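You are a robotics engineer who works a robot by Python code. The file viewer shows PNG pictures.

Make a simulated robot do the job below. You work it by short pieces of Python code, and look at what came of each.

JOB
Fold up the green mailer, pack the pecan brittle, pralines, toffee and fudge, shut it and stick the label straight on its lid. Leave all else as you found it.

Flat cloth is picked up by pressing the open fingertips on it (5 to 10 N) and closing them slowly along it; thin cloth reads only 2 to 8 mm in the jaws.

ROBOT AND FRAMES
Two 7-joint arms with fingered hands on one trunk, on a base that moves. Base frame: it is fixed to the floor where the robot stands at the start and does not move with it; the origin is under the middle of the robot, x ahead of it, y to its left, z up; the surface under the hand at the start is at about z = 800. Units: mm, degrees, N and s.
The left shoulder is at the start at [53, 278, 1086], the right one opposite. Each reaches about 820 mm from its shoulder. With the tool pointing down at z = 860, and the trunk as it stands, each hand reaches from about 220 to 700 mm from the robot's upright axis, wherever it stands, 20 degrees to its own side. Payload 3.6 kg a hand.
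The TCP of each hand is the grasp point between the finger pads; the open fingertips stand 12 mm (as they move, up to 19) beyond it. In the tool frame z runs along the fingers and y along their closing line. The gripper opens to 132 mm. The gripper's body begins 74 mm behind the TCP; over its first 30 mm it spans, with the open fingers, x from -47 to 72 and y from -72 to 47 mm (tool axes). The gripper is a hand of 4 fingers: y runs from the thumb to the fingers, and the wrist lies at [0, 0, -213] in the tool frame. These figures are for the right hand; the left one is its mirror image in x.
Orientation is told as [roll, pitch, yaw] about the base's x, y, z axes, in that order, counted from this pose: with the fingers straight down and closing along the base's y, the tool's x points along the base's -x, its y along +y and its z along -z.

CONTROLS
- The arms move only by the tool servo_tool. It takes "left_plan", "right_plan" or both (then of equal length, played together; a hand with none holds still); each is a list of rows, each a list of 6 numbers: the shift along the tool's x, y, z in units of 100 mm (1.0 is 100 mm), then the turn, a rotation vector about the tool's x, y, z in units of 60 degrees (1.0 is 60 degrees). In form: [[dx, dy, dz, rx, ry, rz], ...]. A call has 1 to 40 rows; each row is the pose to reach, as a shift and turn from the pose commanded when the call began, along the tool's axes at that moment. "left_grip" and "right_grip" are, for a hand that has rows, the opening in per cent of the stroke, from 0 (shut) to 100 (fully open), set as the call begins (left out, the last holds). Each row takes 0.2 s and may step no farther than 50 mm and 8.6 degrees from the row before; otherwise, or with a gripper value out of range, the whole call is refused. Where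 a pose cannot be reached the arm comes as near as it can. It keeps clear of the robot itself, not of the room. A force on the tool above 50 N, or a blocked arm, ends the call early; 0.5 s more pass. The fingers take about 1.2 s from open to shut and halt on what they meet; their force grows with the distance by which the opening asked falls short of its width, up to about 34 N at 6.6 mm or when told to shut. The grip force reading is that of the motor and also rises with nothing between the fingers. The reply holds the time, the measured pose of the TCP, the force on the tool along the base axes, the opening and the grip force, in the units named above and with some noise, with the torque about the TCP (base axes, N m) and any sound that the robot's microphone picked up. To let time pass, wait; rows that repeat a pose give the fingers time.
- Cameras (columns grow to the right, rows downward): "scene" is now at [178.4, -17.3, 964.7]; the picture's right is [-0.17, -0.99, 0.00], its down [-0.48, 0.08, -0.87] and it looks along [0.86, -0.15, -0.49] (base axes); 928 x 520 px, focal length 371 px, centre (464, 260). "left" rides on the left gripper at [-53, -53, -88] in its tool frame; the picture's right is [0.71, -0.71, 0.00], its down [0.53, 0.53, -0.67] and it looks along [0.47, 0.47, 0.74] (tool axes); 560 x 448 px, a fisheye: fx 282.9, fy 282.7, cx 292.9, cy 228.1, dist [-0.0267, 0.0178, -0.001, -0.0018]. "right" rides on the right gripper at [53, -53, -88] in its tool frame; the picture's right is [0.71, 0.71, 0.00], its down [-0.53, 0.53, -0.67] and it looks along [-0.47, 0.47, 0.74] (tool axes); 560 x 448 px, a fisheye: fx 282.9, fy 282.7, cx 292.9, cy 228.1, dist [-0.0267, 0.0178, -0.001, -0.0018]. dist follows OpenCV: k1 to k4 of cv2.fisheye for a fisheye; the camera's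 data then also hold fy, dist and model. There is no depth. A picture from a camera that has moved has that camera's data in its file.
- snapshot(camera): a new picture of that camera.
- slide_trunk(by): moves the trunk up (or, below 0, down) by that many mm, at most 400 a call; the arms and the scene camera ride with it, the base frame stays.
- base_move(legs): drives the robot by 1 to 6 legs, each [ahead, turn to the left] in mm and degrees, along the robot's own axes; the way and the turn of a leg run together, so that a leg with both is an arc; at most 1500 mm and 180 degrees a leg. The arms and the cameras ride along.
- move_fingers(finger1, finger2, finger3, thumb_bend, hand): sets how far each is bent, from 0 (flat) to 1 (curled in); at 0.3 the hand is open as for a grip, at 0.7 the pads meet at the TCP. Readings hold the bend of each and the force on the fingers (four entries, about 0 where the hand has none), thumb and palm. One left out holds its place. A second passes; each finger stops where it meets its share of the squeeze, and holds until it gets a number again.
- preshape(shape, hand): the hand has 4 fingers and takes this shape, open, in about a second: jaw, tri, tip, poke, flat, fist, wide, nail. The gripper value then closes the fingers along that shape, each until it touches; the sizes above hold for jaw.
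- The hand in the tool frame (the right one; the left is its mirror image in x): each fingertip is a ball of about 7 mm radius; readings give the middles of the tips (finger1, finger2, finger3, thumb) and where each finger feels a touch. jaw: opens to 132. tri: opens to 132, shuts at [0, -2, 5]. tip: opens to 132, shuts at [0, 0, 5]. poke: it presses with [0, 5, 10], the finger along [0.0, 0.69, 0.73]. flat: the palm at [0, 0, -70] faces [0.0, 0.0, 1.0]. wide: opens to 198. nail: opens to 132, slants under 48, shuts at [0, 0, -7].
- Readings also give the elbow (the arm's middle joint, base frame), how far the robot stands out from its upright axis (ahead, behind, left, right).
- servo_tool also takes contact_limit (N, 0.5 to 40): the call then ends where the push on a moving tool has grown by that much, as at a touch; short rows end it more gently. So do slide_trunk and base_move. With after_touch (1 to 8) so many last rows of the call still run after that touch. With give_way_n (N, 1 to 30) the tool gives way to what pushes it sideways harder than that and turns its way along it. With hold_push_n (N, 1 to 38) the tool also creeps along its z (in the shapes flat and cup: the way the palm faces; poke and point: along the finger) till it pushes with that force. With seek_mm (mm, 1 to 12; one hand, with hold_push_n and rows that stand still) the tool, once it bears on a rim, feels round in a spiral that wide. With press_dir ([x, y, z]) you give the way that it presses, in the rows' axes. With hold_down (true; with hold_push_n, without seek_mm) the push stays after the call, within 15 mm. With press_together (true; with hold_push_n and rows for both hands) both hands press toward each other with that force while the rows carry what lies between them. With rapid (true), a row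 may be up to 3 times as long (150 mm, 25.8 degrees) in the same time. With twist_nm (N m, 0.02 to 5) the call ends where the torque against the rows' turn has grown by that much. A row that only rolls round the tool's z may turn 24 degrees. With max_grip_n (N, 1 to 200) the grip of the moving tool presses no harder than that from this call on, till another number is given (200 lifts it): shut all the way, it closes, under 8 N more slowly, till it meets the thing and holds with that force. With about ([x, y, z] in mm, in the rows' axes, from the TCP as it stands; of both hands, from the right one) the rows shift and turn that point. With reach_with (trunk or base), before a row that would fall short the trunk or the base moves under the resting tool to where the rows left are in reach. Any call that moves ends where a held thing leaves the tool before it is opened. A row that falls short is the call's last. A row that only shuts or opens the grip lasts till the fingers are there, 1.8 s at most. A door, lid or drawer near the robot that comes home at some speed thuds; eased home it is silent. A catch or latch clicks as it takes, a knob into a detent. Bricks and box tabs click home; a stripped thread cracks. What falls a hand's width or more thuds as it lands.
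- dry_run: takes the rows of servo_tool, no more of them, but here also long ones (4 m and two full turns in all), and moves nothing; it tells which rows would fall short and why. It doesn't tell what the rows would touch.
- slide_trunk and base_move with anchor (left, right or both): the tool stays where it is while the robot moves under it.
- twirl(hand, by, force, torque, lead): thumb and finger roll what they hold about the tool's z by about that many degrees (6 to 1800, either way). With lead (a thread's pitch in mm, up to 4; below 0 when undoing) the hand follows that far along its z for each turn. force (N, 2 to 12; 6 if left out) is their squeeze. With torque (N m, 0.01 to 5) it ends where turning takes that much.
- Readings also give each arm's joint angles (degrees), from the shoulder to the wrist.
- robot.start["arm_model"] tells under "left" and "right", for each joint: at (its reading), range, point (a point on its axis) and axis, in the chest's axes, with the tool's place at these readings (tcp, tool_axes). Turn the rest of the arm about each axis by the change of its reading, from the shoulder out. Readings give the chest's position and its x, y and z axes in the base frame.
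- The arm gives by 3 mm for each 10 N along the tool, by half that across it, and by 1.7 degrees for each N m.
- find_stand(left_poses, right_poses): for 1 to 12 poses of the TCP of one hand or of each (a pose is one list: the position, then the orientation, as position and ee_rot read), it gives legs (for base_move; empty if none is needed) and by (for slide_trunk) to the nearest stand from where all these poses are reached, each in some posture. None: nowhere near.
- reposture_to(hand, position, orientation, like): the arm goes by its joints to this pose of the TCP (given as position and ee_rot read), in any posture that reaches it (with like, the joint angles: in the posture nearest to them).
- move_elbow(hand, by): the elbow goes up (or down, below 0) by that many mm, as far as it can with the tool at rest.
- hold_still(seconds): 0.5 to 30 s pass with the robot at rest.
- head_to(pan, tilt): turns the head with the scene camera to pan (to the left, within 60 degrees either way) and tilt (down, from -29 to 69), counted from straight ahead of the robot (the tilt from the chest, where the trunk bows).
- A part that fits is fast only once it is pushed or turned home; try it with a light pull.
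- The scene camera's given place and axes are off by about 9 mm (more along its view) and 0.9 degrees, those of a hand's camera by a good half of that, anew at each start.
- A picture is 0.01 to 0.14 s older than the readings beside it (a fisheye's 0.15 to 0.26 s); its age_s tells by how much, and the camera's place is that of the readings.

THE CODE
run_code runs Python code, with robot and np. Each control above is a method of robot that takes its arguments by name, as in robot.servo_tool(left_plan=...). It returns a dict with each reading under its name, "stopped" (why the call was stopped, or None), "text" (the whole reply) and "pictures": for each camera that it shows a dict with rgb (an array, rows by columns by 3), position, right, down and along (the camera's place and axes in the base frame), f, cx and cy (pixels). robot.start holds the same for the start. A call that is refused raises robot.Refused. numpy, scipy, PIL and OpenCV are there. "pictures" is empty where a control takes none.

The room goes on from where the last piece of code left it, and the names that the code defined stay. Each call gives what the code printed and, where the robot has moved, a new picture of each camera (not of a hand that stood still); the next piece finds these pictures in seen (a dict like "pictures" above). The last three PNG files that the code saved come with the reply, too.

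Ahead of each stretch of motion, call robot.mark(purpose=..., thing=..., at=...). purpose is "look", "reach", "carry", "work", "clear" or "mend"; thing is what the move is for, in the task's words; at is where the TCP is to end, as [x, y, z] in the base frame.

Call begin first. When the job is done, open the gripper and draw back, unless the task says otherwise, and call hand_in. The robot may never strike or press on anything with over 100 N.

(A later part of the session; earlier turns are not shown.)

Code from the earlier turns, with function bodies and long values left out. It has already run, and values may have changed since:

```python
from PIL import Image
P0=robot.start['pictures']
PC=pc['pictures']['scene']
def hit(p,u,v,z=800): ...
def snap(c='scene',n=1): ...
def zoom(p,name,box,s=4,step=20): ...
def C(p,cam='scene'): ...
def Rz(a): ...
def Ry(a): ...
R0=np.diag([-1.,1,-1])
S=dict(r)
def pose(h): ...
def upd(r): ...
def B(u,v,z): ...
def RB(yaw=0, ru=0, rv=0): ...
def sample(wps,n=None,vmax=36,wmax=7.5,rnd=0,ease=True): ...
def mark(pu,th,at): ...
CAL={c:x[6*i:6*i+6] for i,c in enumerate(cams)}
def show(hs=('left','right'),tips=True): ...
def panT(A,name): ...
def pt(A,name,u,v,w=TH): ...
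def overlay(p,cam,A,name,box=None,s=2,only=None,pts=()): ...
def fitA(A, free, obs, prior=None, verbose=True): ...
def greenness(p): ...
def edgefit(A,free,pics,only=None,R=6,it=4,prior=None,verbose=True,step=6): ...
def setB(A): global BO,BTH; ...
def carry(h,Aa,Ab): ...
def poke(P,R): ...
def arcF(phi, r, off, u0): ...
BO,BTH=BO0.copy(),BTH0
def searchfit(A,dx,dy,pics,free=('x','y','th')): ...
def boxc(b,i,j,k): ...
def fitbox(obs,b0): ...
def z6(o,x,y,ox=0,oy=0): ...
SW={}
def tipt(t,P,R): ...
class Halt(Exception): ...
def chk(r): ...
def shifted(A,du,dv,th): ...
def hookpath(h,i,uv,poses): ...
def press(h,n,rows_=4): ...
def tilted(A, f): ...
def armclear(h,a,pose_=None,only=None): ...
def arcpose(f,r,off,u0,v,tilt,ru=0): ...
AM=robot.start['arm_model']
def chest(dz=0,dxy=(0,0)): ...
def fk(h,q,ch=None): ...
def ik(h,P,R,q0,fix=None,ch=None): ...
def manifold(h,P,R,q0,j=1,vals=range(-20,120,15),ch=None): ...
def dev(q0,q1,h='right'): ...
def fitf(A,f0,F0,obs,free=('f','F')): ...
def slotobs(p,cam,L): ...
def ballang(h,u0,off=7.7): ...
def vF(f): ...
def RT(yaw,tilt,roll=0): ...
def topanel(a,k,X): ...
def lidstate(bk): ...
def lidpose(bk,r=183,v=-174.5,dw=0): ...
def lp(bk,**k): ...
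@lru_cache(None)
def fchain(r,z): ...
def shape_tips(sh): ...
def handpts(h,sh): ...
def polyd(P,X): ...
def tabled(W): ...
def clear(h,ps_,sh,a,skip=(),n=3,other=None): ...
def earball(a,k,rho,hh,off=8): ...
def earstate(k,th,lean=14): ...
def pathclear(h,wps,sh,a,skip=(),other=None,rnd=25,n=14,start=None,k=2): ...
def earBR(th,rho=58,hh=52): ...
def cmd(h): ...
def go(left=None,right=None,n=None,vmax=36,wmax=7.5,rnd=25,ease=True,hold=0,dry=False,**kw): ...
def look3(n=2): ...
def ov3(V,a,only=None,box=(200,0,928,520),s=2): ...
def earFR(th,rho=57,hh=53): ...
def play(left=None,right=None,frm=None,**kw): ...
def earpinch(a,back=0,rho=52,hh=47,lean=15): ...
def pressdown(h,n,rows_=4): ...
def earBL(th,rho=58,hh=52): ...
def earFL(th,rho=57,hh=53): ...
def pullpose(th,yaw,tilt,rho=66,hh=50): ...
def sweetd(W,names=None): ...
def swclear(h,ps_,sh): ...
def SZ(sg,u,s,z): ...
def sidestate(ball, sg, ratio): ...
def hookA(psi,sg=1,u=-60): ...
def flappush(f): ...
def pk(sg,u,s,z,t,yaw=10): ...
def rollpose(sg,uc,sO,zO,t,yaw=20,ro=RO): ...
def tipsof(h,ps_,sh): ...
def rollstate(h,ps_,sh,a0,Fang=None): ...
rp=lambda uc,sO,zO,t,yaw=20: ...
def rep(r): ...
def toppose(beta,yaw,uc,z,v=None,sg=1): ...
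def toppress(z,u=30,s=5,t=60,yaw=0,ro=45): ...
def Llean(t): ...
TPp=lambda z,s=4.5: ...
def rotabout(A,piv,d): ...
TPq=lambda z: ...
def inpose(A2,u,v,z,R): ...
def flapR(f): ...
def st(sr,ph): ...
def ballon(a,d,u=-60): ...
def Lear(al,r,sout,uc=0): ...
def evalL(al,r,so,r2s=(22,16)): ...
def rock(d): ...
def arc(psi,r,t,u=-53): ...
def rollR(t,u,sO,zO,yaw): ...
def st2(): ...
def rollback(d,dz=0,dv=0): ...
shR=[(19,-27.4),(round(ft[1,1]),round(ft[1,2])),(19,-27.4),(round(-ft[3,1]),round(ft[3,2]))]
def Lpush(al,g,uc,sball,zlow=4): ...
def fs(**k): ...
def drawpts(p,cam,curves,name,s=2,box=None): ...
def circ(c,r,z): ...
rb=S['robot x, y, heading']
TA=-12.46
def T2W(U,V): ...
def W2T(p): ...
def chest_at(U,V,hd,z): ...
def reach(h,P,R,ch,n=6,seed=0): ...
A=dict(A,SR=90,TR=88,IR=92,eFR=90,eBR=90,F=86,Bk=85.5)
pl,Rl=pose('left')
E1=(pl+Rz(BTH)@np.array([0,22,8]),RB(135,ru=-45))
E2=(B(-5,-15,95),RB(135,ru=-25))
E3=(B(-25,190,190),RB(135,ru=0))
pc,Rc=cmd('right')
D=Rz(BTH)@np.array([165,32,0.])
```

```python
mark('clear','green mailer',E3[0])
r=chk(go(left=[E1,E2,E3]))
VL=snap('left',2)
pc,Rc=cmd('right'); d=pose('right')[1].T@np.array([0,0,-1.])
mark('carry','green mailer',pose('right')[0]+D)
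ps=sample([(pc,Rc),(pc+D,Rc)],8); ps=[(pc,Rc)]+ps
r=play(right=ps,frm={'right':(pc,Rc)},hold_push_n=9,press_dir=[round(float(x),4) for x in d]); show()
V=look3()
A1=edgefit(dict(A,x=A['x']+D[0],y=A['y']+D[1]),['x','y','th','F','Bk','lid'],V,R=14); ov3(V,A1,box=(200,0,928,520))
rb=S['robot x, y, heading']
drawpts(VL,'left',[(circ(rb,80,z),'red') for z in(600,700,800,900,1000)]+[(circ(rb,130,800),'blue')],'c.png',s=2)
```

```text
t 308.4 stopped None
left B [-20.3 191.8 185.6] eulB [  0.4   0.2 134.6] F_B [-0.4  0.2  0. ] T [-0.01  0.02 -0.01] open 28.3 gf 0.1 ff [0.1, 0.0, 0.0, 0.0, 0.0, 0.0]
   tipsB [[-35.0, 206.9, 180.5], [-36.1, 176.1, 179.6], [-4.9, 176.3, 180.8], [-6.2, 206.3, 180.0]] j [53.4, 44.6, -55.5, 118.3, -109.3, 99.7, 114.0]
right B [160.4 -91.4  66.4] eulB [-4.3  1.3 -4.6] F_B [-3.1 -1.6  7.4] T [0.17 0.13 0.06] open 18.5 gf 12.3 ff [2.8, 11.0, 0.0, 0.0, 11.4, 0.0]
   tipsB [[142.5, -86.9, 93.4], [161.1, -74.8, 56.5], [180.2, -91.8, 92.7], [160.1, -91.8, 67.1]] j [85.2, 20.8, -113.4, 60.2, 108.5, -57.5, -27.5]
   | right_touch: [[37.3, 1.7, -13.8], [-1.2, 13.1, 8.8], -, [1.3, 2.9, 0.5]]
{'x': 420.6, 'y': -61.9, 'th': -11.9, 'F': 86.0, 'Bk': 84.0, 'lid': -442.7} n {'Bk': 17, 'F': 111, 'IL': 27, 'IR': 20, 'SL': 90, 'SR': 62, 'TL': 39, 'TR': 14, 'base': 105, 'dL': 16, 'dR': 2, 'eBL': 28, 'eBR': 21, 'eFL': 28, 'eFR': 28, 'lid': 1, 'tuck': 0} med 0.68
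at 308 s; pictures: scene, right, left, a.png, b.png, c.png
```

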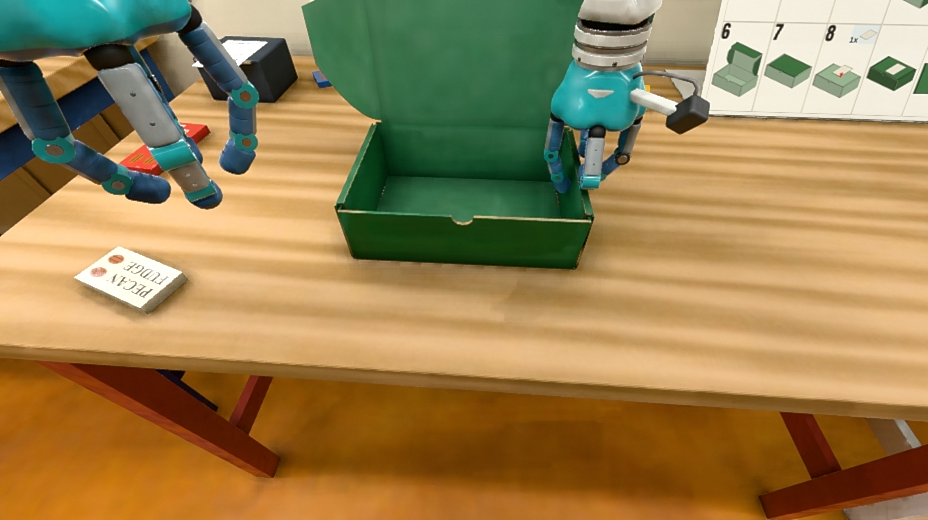

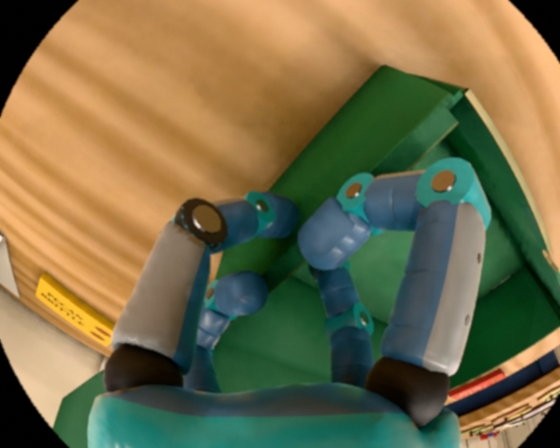

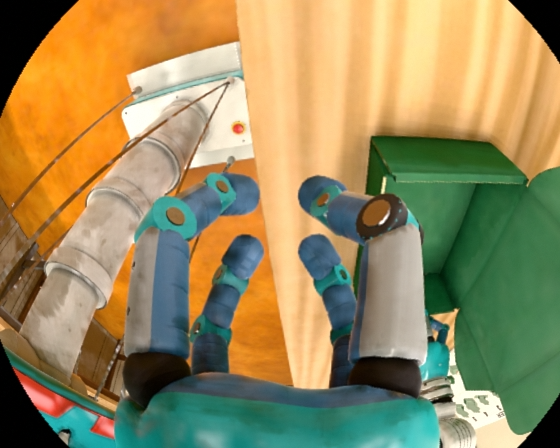

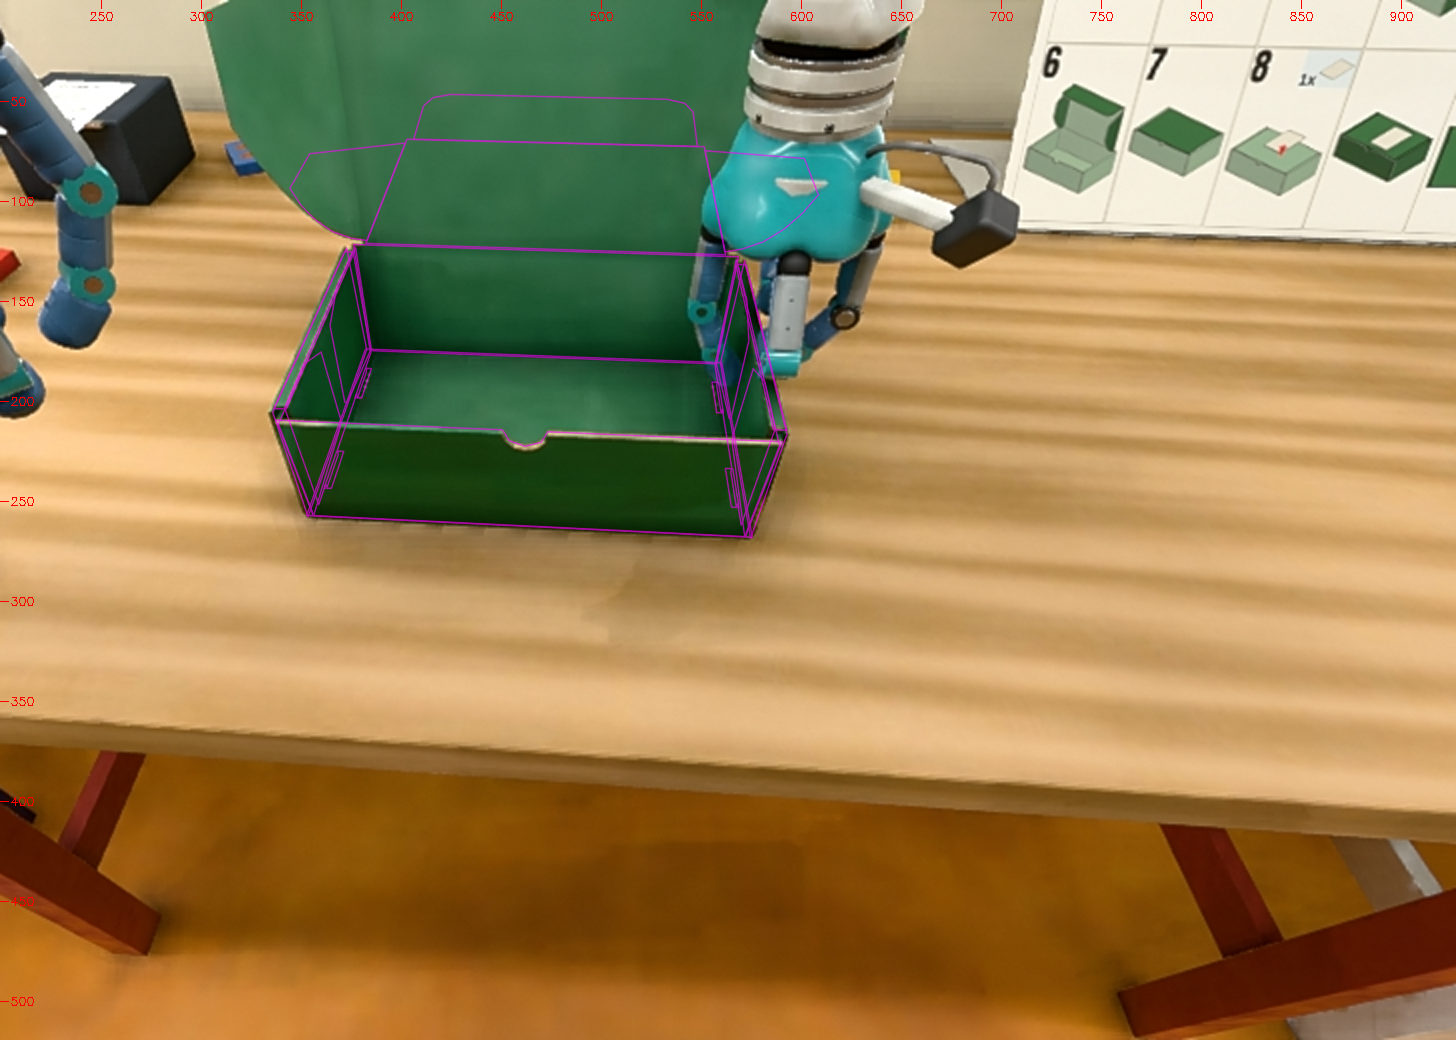

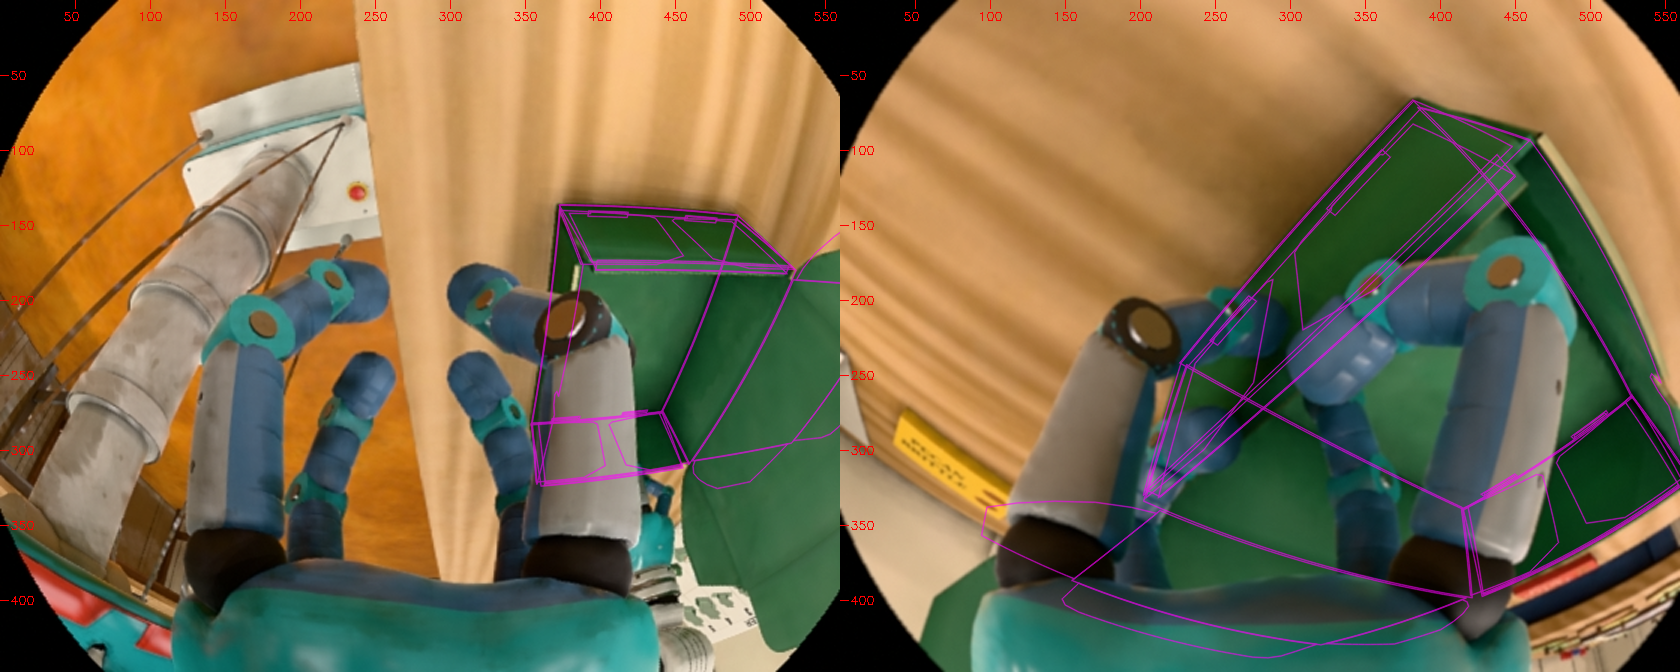

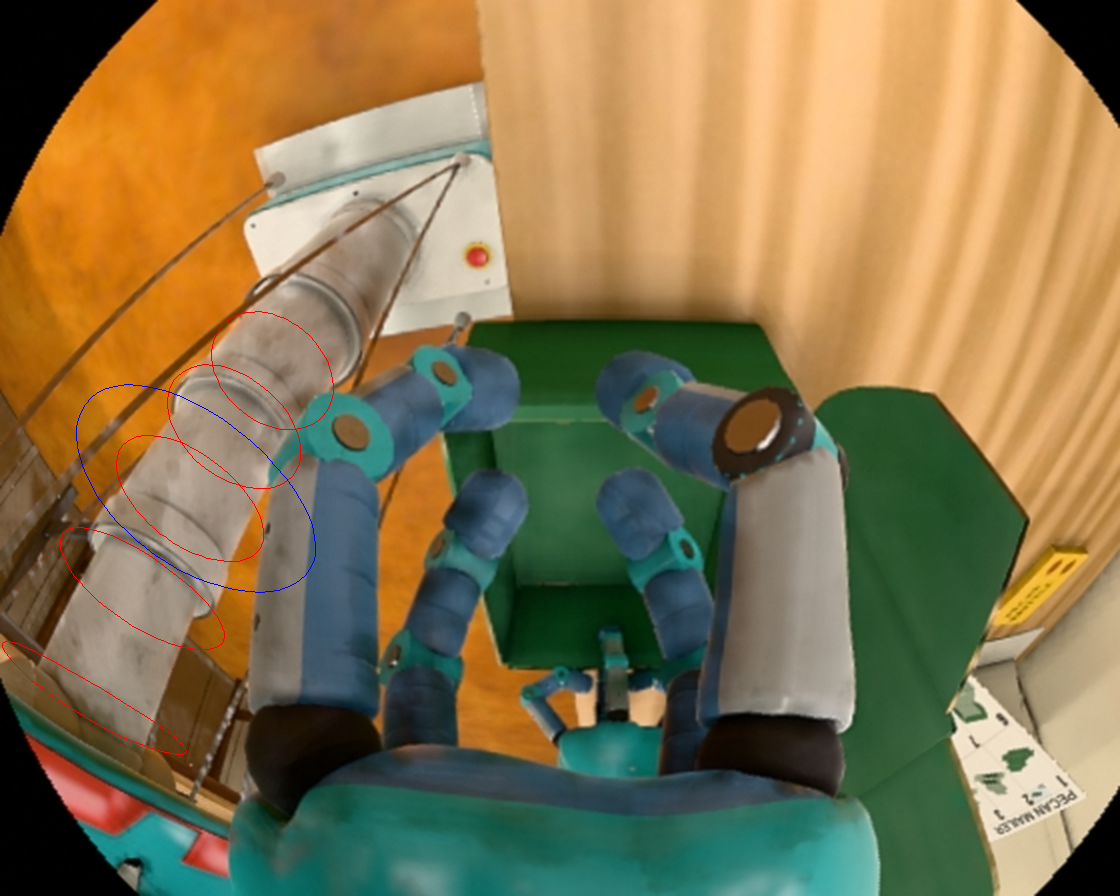

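```python
A=dict(A1,lid=-2,Bk=85); A=edgefit(A,['x','y','th','F','Bk','lid','dL'],V,R=5,prior={'lid':2,'Bk':2}); setB(A)
print('box T',W2T([A['x'],A['y']]))
q=C(VL,'left')
def rob(X): return Rz(-rb[2])@(np.array(X)-np.array([rb[0],rb[1],0]))
for nm,(u_,v_),zs in(('FL anchor',(230,80),(150,200,250,300)),('FR anchor',(231,160),(100,150,200)),('BL anchor',(138,90),(100,150,200)),('trunk front anchor',(97,396),(1000,1020,1040)),('rod',(120,341),(900,930,960)),('base FL corner',(241,42),(60,100,140)),('base BL',(128,75),(60,100,140)),('base top BL',(123,112),(200,250))):
    print(nm,[rob(hit(q,u_,v_,z)).round(0).tolist() for z in zs])
qs=C(V[0][0])
for nm,(u_,v_) in(('left foot',(275,477)),('left foot b',(280,457)),('right foot',(768,517)),('right foot b',(760,496))):
    print(nm,W2T(hit(qs,u_,v_,0)).round(0))
zoom(VL,'a.png',(0,30,280,448),s=3)
```

```text
{'x': 420.6, 'y': -61.6, 'th': -11.8, 'F': 85.8, 'Bk': 86.0, 'lid': -2.0, 'dL': -0.4} n {'Bk': 15, 'F': 111, 'IL': 21, 'IR': 9, 'SL': 102, 'SR': 65, 'TL': 47, 'TR': 17, 'base': 106, 'dL': 24, 'dR': 38, 'eBL': 21, 'eBR': 19, 'eFL': 17, 'eFR': 26, 'lid': 4, 'tuck': 13} med 0.53
box T [212.4  -16.19]
FL anchor [[163.0, 99.0, 150.0], [175.0, 107.0, 200.0], [188.0, 116.0, 250.0], [200.0, 124.0, 300.0]]
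FR anchor [[83.0, -226.0, 100.0], [98.0, -201.0, 150.0], [114.0, -176.0, 200.0]]
BL anchor [[-206.0, 147.0, 100.0], [-176.0, 153.0, 150.0], [-145.0, 158.0, 200.0]]
trunk front anchor [[-121.0, -255.0, 1000.0], [16.0, -117.0, 1020.0], [153.0, 21.0, 1040.0]]
rod [[13.0, -138.0, 900.0], [77.0, -70.0, 930.0], [141.0, -2.0, 960.0]]
base FL corner [[207.0, 215.0, 60.0], [214.0, 217.0, 100.0], [221.0, 219.0, 140.0]]
base BL [[-254.0, 216.0, 60.0], [-228.0, 218.0, 100.0], [-203.0, 220.0, 140.0]]
base top BL [[-235.0, 100.0, 200.0], [-200.0, 109.0, 250.0]]
left foot [ 37. 480.]
left foot b [ 85. 487.]
right foot [  44. -784.]
right foot b [  89. -784.]
at 308 s; pictures: a.png
```

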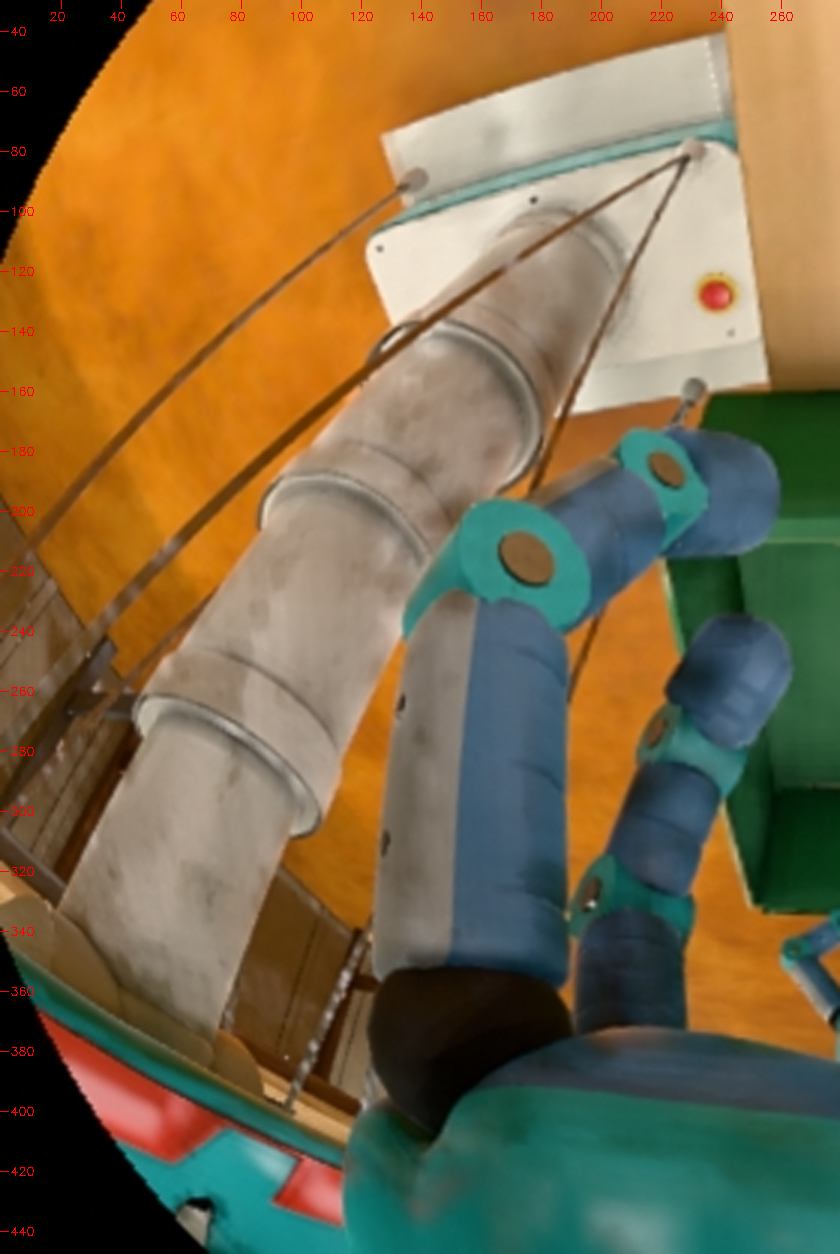

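```python
def dist(h,P,ch,R=R0): return np.linalg.norm(P+R@np.array([0,0,-213.])-(ch[0]+ch[1]@np.array(AM[h]['point'][1])))
for z in(1267,1180):
  for Vv in(-30,-5,20):
    o=[]
    for nm,h,hds in(('brittle','right',range(0,70,1)),('toffee','left',range(0,-80,-1))):
        for hd in hds:
            if dist(h,np.r_[SW[nm][:2],814],chest_at(-155,Vv,hd,z))<590: break
        o.append((nm,hd))
    print(z,Vv,o)
def post(h,P,R,ch,q0):
    q,e=ik(h,P,R,np.array(q0,float),ch=ch); el=fk(h,q,ch)[2][3]
    return q.round(0).tolist(),round(e,1),np.r_[W2T(el),el[2]].round(0).tolist()
qL=S['left_joint angles']; qR=S['right_joint angles']
for z,hR,hL in((1267,39,-52),(1180,27,-41)):
    print('z',z)
    ch=chest_at(-155,-5,hR,z)
    for y in(45,135,-45):
        print(' R brittle',y,post('right',np.r_[SW['brittle'][:2],814],Rz(SW['brittle'][2]-90+y)@R0,ch,qR),' box',post('right',B(10,0,20),RB(y),ch,qR))
    ch=chest_at(-155,-5,hL,z)
    for y in(45,135):
        print(' L toffee',y,post('left',np.r_[SW['toffee'][:2],814],Rz(SW['toffee'][2]-90+y-90*0)@R0,ch,qL),' pral',post('left',np.r_[SW['pralines'][:2],814],Rz(SW['pralines'][2]-180+y)@R0,ch,qL))
        print('    box',post('left',B(10,0,30),RB(y),ch,qL),post('left',B(10,0,120),RB(y),ch,qL))
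```

```text
1267 -30 [('brittle', 36), ('toffee', -79)]
1267 -5 [('brittle', 36), ('toffee', -79)]
1267 20 [('brittle', 37), ('toffee', -54)]
1180 -30 [('brittle', 26), ('toffee', -41)]
1180 -5 [('brittle', 26), ('toffee', -40)]
1180 20 [('brittle', 27), ('toffee', -39)]
z 1267
 R brittle 45 ([50.0, 67.0, -97.0, 44.0, 123.0, -50.0, -107.0], np.float64(0.0), [338.0, -293.0, 1200.0])  box ([69.0, 52.0, -115.0, 120.0, 53.0, -51.0, -1.0], np.float64(0.0), [358.0, -184.0, 1226.0])
 R brittle 135 ([38.0, 72.0, -73.0, 60.0, 90.0, -51.0, -172.0], np.float64(26.5), [321.0, -334.0, 1196.0])  box ([77.0, 48.0, -125.0, 119.0, 52.0, -45.0, -84.0], np.float64(0.0), [358.0, -150.0, 1250.0])
 R brittle -45 ([52.0, 67.0, -103.0, 44.0, 128.0, -49.0, -19.0], np.float64(0.0), [341.0, -288.0, 1204.0])  box ([62.0, 55.0, -107.0, 120.0, 53.0, -57.0, 84.0], np.float64(0.0), [354.0, -208.0, 1205.0])
 L toffee 45 ([20.0, 72.0, -53.0, 32.0, -69.0, 59.0, -9.0], np.float64(0.0), [359.0, 256.0, 1167.0])  pral ([-20.0, 101.0, -82.0, 92.0, -130.0, -14.0, 38.0], np.float64(0.0), [309.0, 365.0, 1301.0])
    box ([30.0, 66.0, -75.0, 129.0, -134.0, 72.0, 83.0], np.float64(0.0), [367.0, 211.0, 1150.0]) ([34.0, 73.0, -65.0, 142.0, -122.0, 81.0, 84.0], np.float64(0.0), [379.0, 220.0, 1193.0])
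 L toffee 135 ([17.0, 70.0, -43.0, 32.0, -78.0, 61.0, 82.0], np.float64(0.0), [355.0, 259.0, 1160.0])  pral ([-6.0, 101.0, -98.0, 92.0, -123.0, -17.0, 122.0], np.float64(0.0), [317.0, 356.0, 1298.0])
    box ([11.0, 58.0, -50.0, 128.0, -138.0, 85.0, 159.0], np.float64(0.0), [318.0, 253.0, 1090.0]) ([15.0, 63.0, -42.0, 141.0, -125.0, 95.0, 165.0], np.float64(0.0), [341.0, 248.0, 1122.0])
z 1180
 R brittle 45 ([68.0, 57.0, -101.0, 39.0, 119.0, -63.0, -106.0], np.float64(0.0), [308.0, -306.0, 1147.0])  box ([94.0, 44.0, -120.0, 120.0, 74.0, -47.0, -11.0], np.float64(0.0), [317.0, -199.0, 1236.0])
 R brittle 135 ([60.0, 65.0, -81.0, 59.0, 90.0, -62.0, -172.0], np.float64(29.5), [293.0, -354.0, 1144.0])  box ([97.0, 42.0, -125.0, 120.0, 75.0, -43.0, -99.0], np.float64(0.0), [313.0, -185.0, 1250.0])
 R brittle -45 ([71.0, 56.0, -109.0, 39.0, 125.0, -61.0, -17.0], np.float64(0.0), [311.0, -301.0, 1153.0])  box ([85.0, 48.0, -110.0, 121.0, 72.0, -56.0, 76.0], np.float64(0.0), [321.0, -230.0, 1202.0])
 L toffee 45 ([36.0, 69.0, -42.0, 39.0, -94.0, 75.0, -1.0], np.float64(0.0), [336.0, 298.0, 1105.0])  pral ([26.0, 117.0, -105.0, 104.0, -40.0, 17.0, -60.0], np.float64(0.0), [230.0, 420.0, 1297.0])
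    box ([43.0, 60.0, -67.0, 132.0, -119.0, 86.0, 76.0], np.float64(0.0), [343.0, 245.0, 1077.0]) ([45.0, 61.0, -50.0, 139.0, -105.0, 99.0, 78.0], np.float64(0.0), [349.0, 241.0, 1094.0])
 L toffee 135 ([35.0, 69.0, -39.0, 39.0, -96.0, 75.0, 89.0], np.float64(0.0), [335.0, 298.0, 1102.0])  pral ([19.0, 117.0, -99.0, 104.0, -37.0, 16.0, 28.0], np.float64(0.0), [233.0, 418.0, 1297.0])
    box ([27.0, 51.0, -47.0, 131.0, -125.0, 101.0, 156.0], np.float64(0.0), [300.0, 260.0, 1006.0]) ([38.0, 54.0, -41.0, 139.0, -108.0, 108.0, 165.0], np.float64(0.0), [333.0, 239.0, 1052.0])
at 308 s; pictures: none, as the robot has not moved
```

```python
q0=C(P0['scene']); 
for nm,(u_,v_) in(('card BL',(748.5,174.5)),('card bottom right',(927,175.5)),('foot back',(683,143.5)),('foot back2',(733,143.5))):
    print(nm,W2T(hit(q0,u_,v_,800)).round(0))
Image.fromarray(PC['rgb']).resize((1392,780),Image.LANCZOS).save('a.png')
print({k:PC[k] for k in PC if k!='rgb'})
```

```text
card BL [ 506. -400.]
card bottom right [ 508. -641.]
foot back [ 697. -398.]
foot back2 [ 700. -490.]
{'position': array([148.7, -78.7, 996.3]), 'right': array([-0.74, -0.67,  0.  ]), 'down': array([-0.14,  0.16, -0.98]), 'along': array([ 0.65, -0.73, -0.21]), 'f': 370.6, 'cx': 464.0, 'cy': 260.0, 'age_s': 0.121}
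at 308 s; pictures: a.png
```

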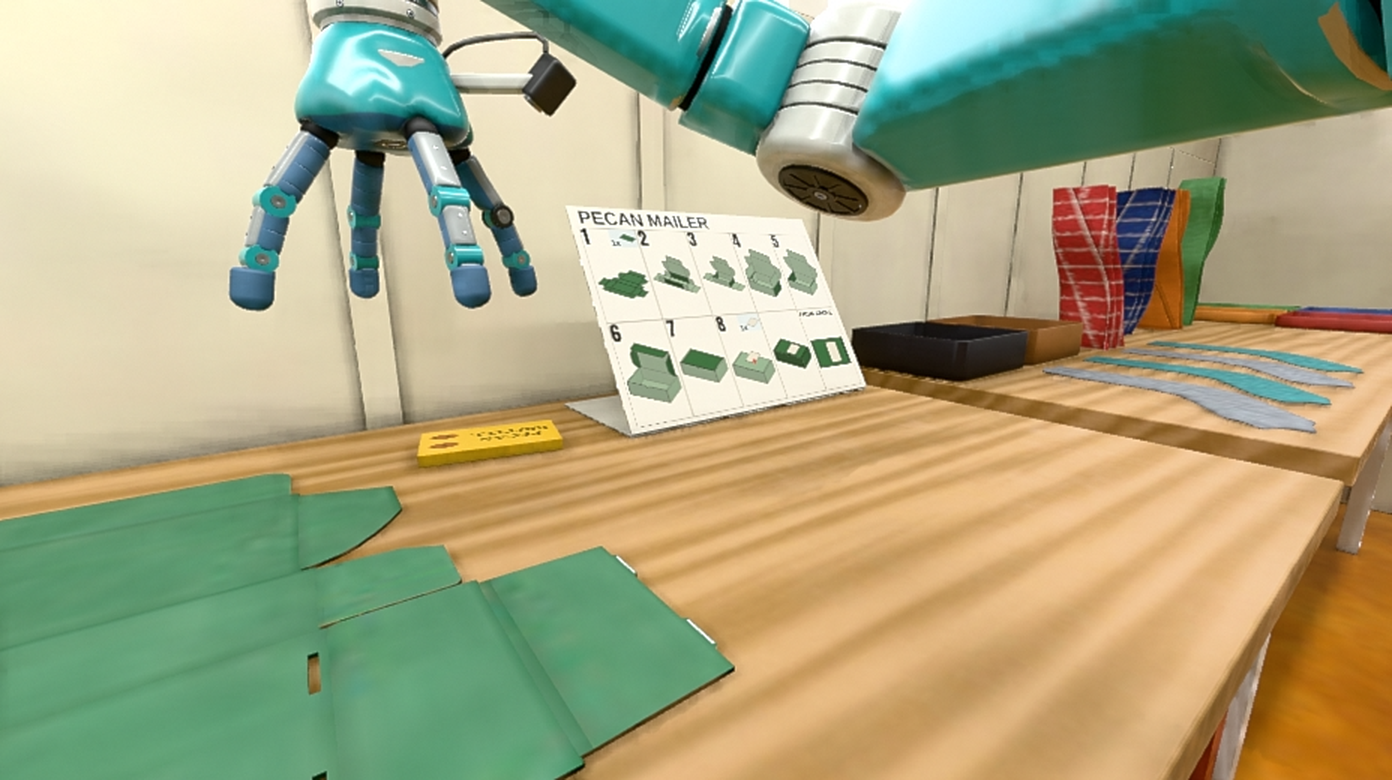

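```python
def TW(U,V,z): return np.r_[T2W(U,V),z]
Rb0=(TW(118,-545,1005),Rz(-2)@R0)
p,R=pose('right'); up=(p+np.array([0,0,55.]),R); mid=(B(-25,-215,150),RB(0))
print(go(right=[up,mid,Rb0],dry=True))
shO=[(19,-27.4),(35,3),(19,-27.4),(20,2)]
pathclear('right',[up,mid,Rb0],shO,A,n=10,k=2)
mark('clear','green mailer',Rb0[0])
r=upd(robot.move_fingers(finger2=0.52,thumb_bend=0.6,hand='right')); st2()
```

```text
every row is in reach
right fingertips at the last pose, as now bent (base frame): [[193.0, -555.0, 1033.0], [212.0, -539.0, 997.0], [231.0, -556.0, 1033.0], [212.0, -557.0, 1006.0]]
  0 [  -5. -133.  113.] [(27.1, 'dR', 'f2l1'), (27.3, 'IR', 'tip1')]
  1 [ -14. -171.  135.] [(35.3, 'dR', 'f2l1'), (44.9, 'SR', 'tip1')]
  2 [ -25. -215.  149.] [(54.9, 'dR', 'f2l1'), (77.1, 'SR', 'tip1')]
  3 [ -36. -259.  158.] [(91.3, 'dR', 'f2l1'), (113.7, 'SR', 'f1l2')]
  4 [ -47. -304.  166.] [(132.7, 'dR', 'f2l1'), (152.5, 'SR', 'f1l2')]
  5 [ -57. -349.  174.] [(163.5, 'table', 'tip1'), (175.7, 'dR', 'f2l1')]
  6 [ -68. -393.  181.] [(171.4, 'table', 'tip1'), (217.3, 'dR', 'f1l1')]
  7 [ -79. -438.  189.] [(179.3, 'table', 'tip1'), (258.5, 'dR', 'f1l1')]
  8 [ -90. -483.  197.] [(187.1, 'table', 'tip1'), (301.4, 'dR', 'f1l1')]
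  9 [-101. -528.  205.] [(195.0, 'table', 'tip1'), (345.4, 'dR', 'f1l1')]
309.5 [0.76, 0.52, 0.77, 0.61] [7.0, 0.0, 0.0, 0.0, 0.0, 0.0] f2 s,z 29.0 54.7 th -25.4 63.7 tcp [  -3.6 -130.4   66.3] [-1.8 -1.   7.4] []
at 310 s; pictures: scene, right
```

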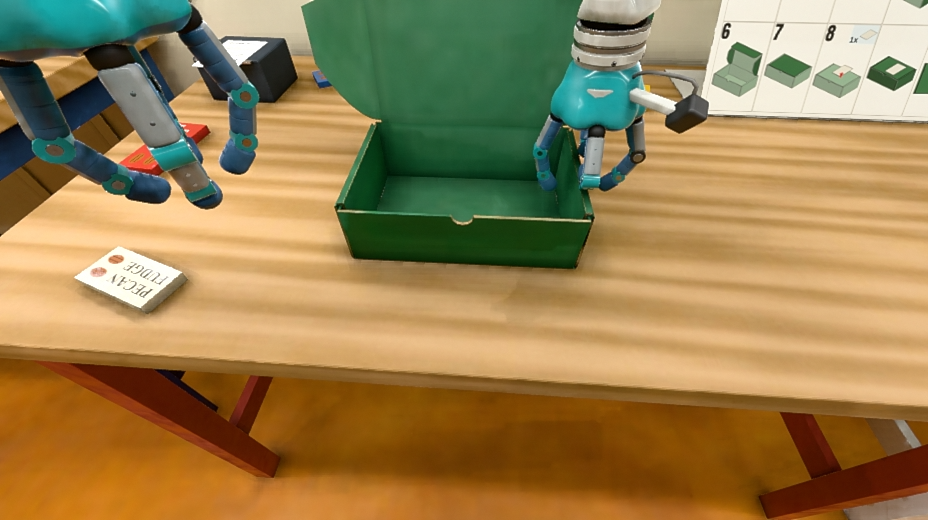

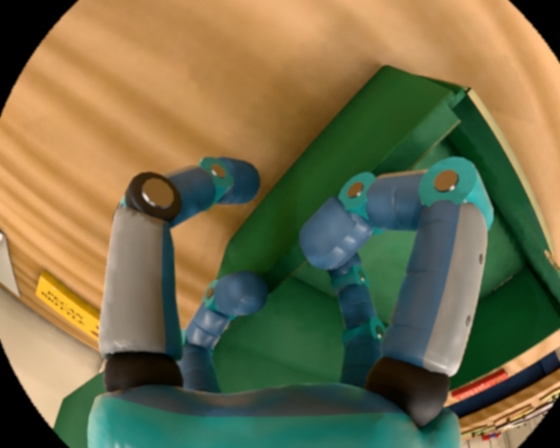

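```python
r=chk(go(right=[up,mid,Rb0],vmax=45))
r=upd(robot.preshape(shape='jaw',hand='right'))
show(tips=False)
for h in('left','right'): print(h,'elbow T',W2T(S[h+'_elbow']).round(0),S[h+'_elbow'][2],'tcp',W2T(pose(h)[0]).round(0),pose(h)[0][2])
def after(X,U,V,hd):
    rb=S['robot x, y, heading']; d=Rz(-rb[2])@(np.array(X)-np.array([rb[0],rb[1],0])); return (np.array([U,V,0])+Rz(hd)@d).round(0)
for h in('left','right'): print(h,after(S[h+'_elbow'],-155,-13,27),after(pose(h)[0],-155,-13,27))
V=look3(); A=edgefit(A,['x','y','th','F','Bk','lid','dR'],V,R=5,prior={'lid':2,'Bk':2}); setB(A); ov3(V,A)
```

```text
t 314.0 stopped None
left B [-168.5  163.   185.3] eulB [  0.4   0.1 131.4] F_B [ 0.1 -0.1 -0.3] T [ 0.   -0.01 -0.01] open 28.3 gf 0.0 ff [0.0, 0.0, 0.1, 0.0, 0.0, 0.0]
right B [-102.4 -526.9  204. ] eulB [ 0.1 -0.5  9.6] F_B [0.3 1.7 0.7] T [-0.02  0.02 -0.02] open 124.9 gf 0.1 ff [0.1, 0.0, 0.1, 0.0, 0.0, 0.1]
left elbow T [-74. 410.] 1156.8 tcp [ 42. 145.] 985.3
right elbow T [-128. -603.] 1368.1 tcp [ 116. -544.] 1004.0
left [-113.  511. 1157.] [ 96. 311. 985.]
right [ 227. -445. 1368.] [ 430. -296. 1004.]
{'x': 421.4, 'y': -61.6, 'th': -11.8, 'F': 83.6, 'Bk': 87.7, 'lid': -4.9, 'dR': 3.7} n {'Bk': 28, 'F': 82, 'IL': 2, 'IR': 32, 'SL': 81, 'SR': 75, 'TL': 26, 'TR': 34, 'base': 108, 'dL': 24, 'dR': 70, 'eBL': 23, 'eBR': 32, 'eFL': 18, 'eFR': 12, 'lid': 5, 'tuck': 12} med 0.62
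at 314 s; pictures: scene, right, a.png, b.png
```

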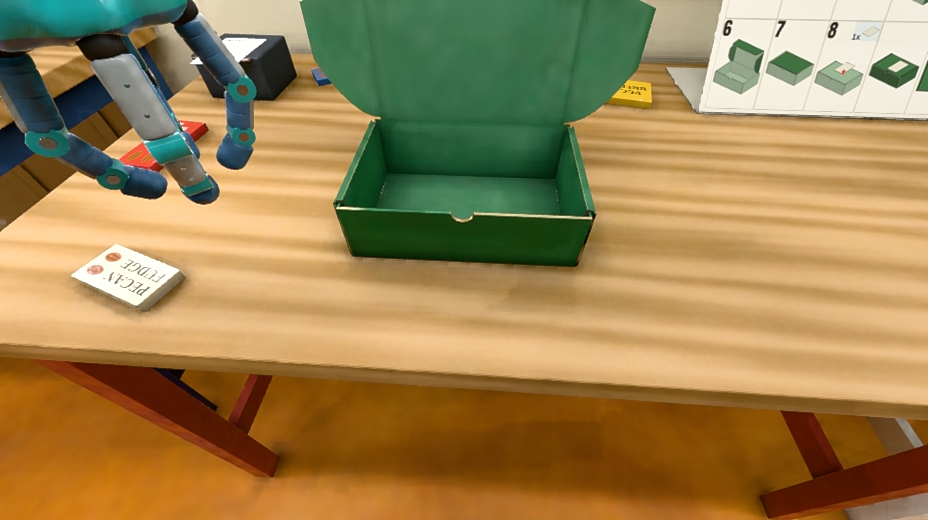

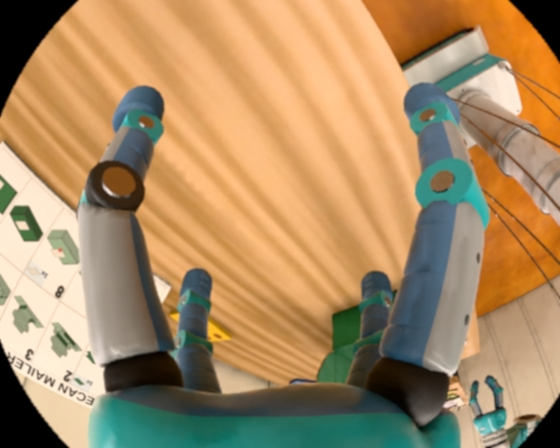

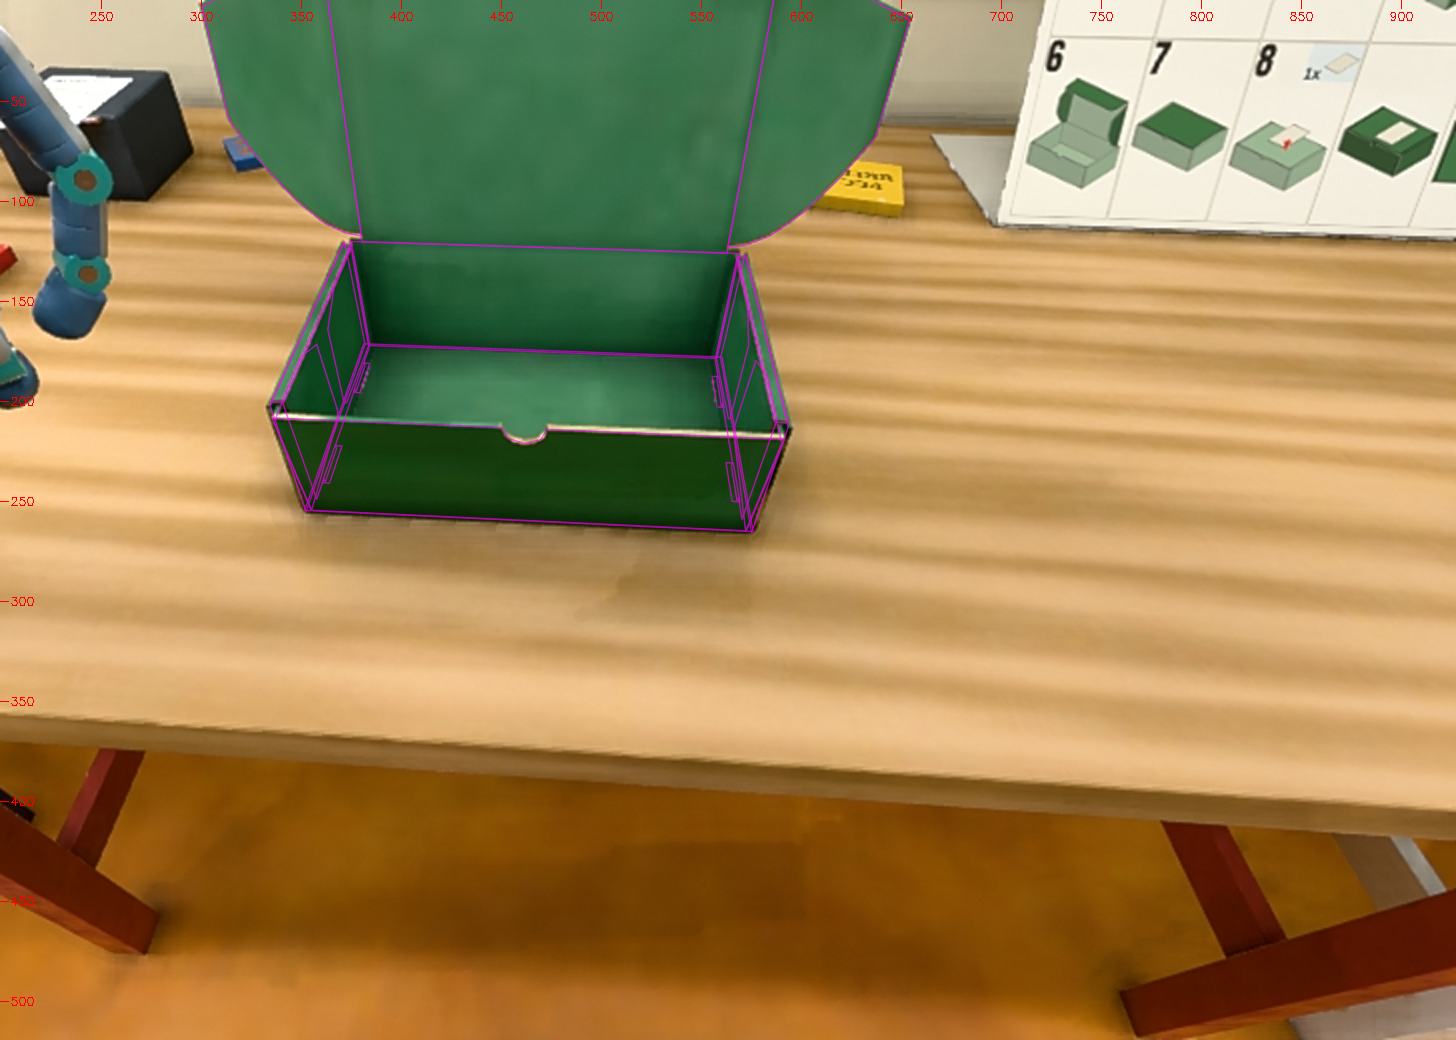

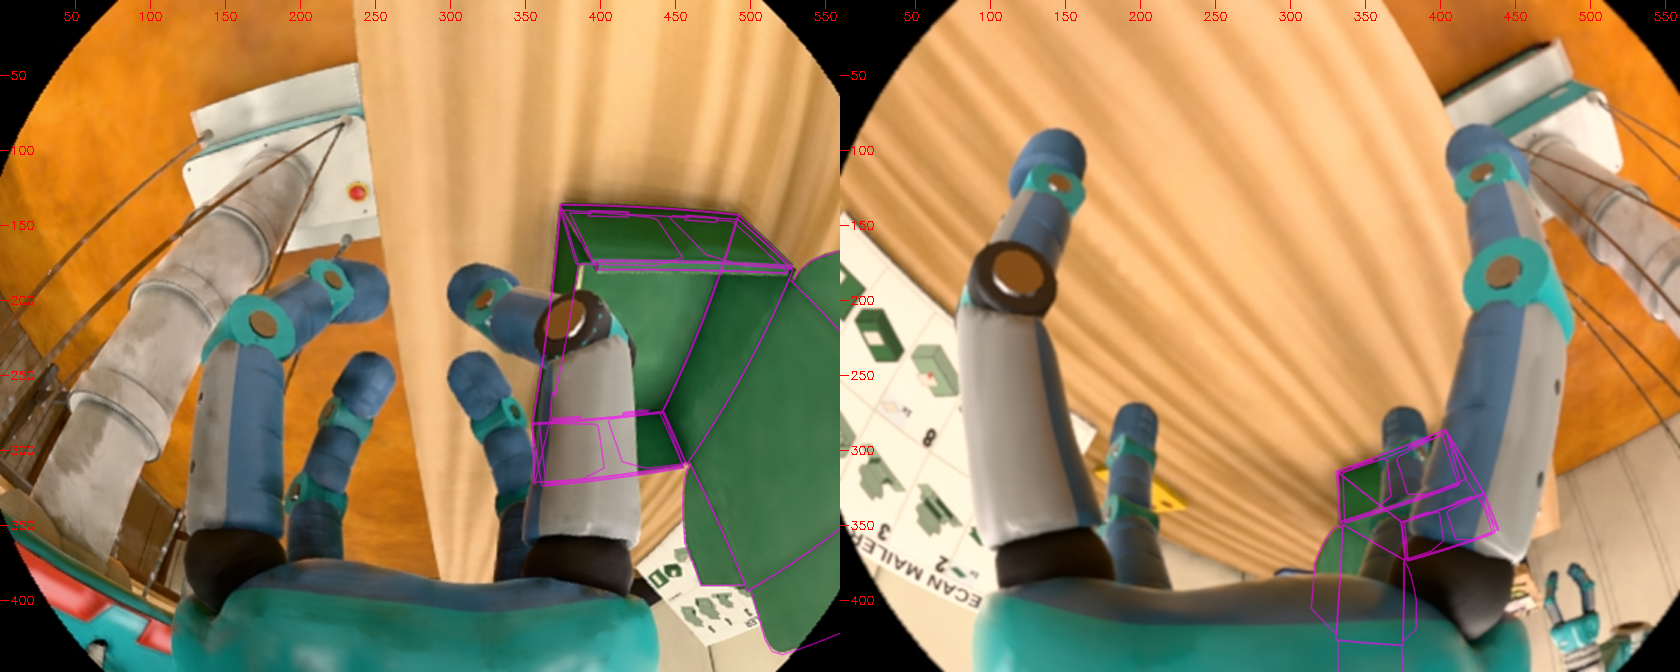

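```python
mark('reach','pecan brittle',TW(430,-296,916))
r=upd(robot.base_move(legs=[[166,22.8]])); print(rep(r),S['stopped'],S['robot x, y, heading'],W2T(S['robot x, y, heading'][:2]),S['time_s'])
if not S['stopped']:
    r=upd(robot.slide_trunk(by=-88)); print(rep(r),S['stopped'],S['chest position'],S['chest axes'],S['time_s'])
for h in('left','right'): print(h,'elbow T',W2T(S[h+'_elbow']).round(0),S[h+'_elbow'][2],'tcp',W2T(pose(h)[0]).round(0),pose(h)[0][2],S[h+'_ee_rot'],S[h+'_joint angles'])
def swcurves(b,col='magenta'):
    c=lambda i,j,k: boxc(b,i,j,k)
    seg=lambda a,b_: np.linspace(a,b_,8)
    L=[]
    for k in(0,1): L.append((np.concatenate([seg(c(*x,k),c(*y,k)) for x,y in(((-1,-1),(1,-1)),((1,-1),(1,1)),((1,1),(-1,1)),((-1,1),(-1,-1)))]),col))
    return L
V=look3()
allsw=[c for k in SW for c in swcurves(SW[k])]
drawpts(V[1][0],'right',allsw,'a.png',s=3); drawpts(V[0][0],'scene',allsw,'b.png',s=2); drawpts(V[2][0],'left',allsw,'c.png',s=2)
```

```text
[] None [64.4, 10.2, 14.6] [-150.91  -22.9 ] 316.3
[] None [66.8, 13.0, 1171.3] [[0.9676, 0.2516, -0.0219], [-0.2517, 0.9678, -0.0001], [0.0212, 0.0056, 0.9998]] 318.0
left elbow T [-104.  499.] 1068.0 tcp [ 98. 300.] 898.6 [0.5, 0.3, 141.9] [54.4, 45.0, -54.5, 119.5, -108.5, 100.7, 114.9]
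right elbow T [ 217. -479.] 1229.3 tcp [ 431. -310.] 916.1 [0.1, -0.5, 20.0] [55.9, 95.8, -71.4, 101.3, 97.0, -69.0, -77.5]
at 318 s; pictures: scene, right, left, a.png, b.png, c.png
```

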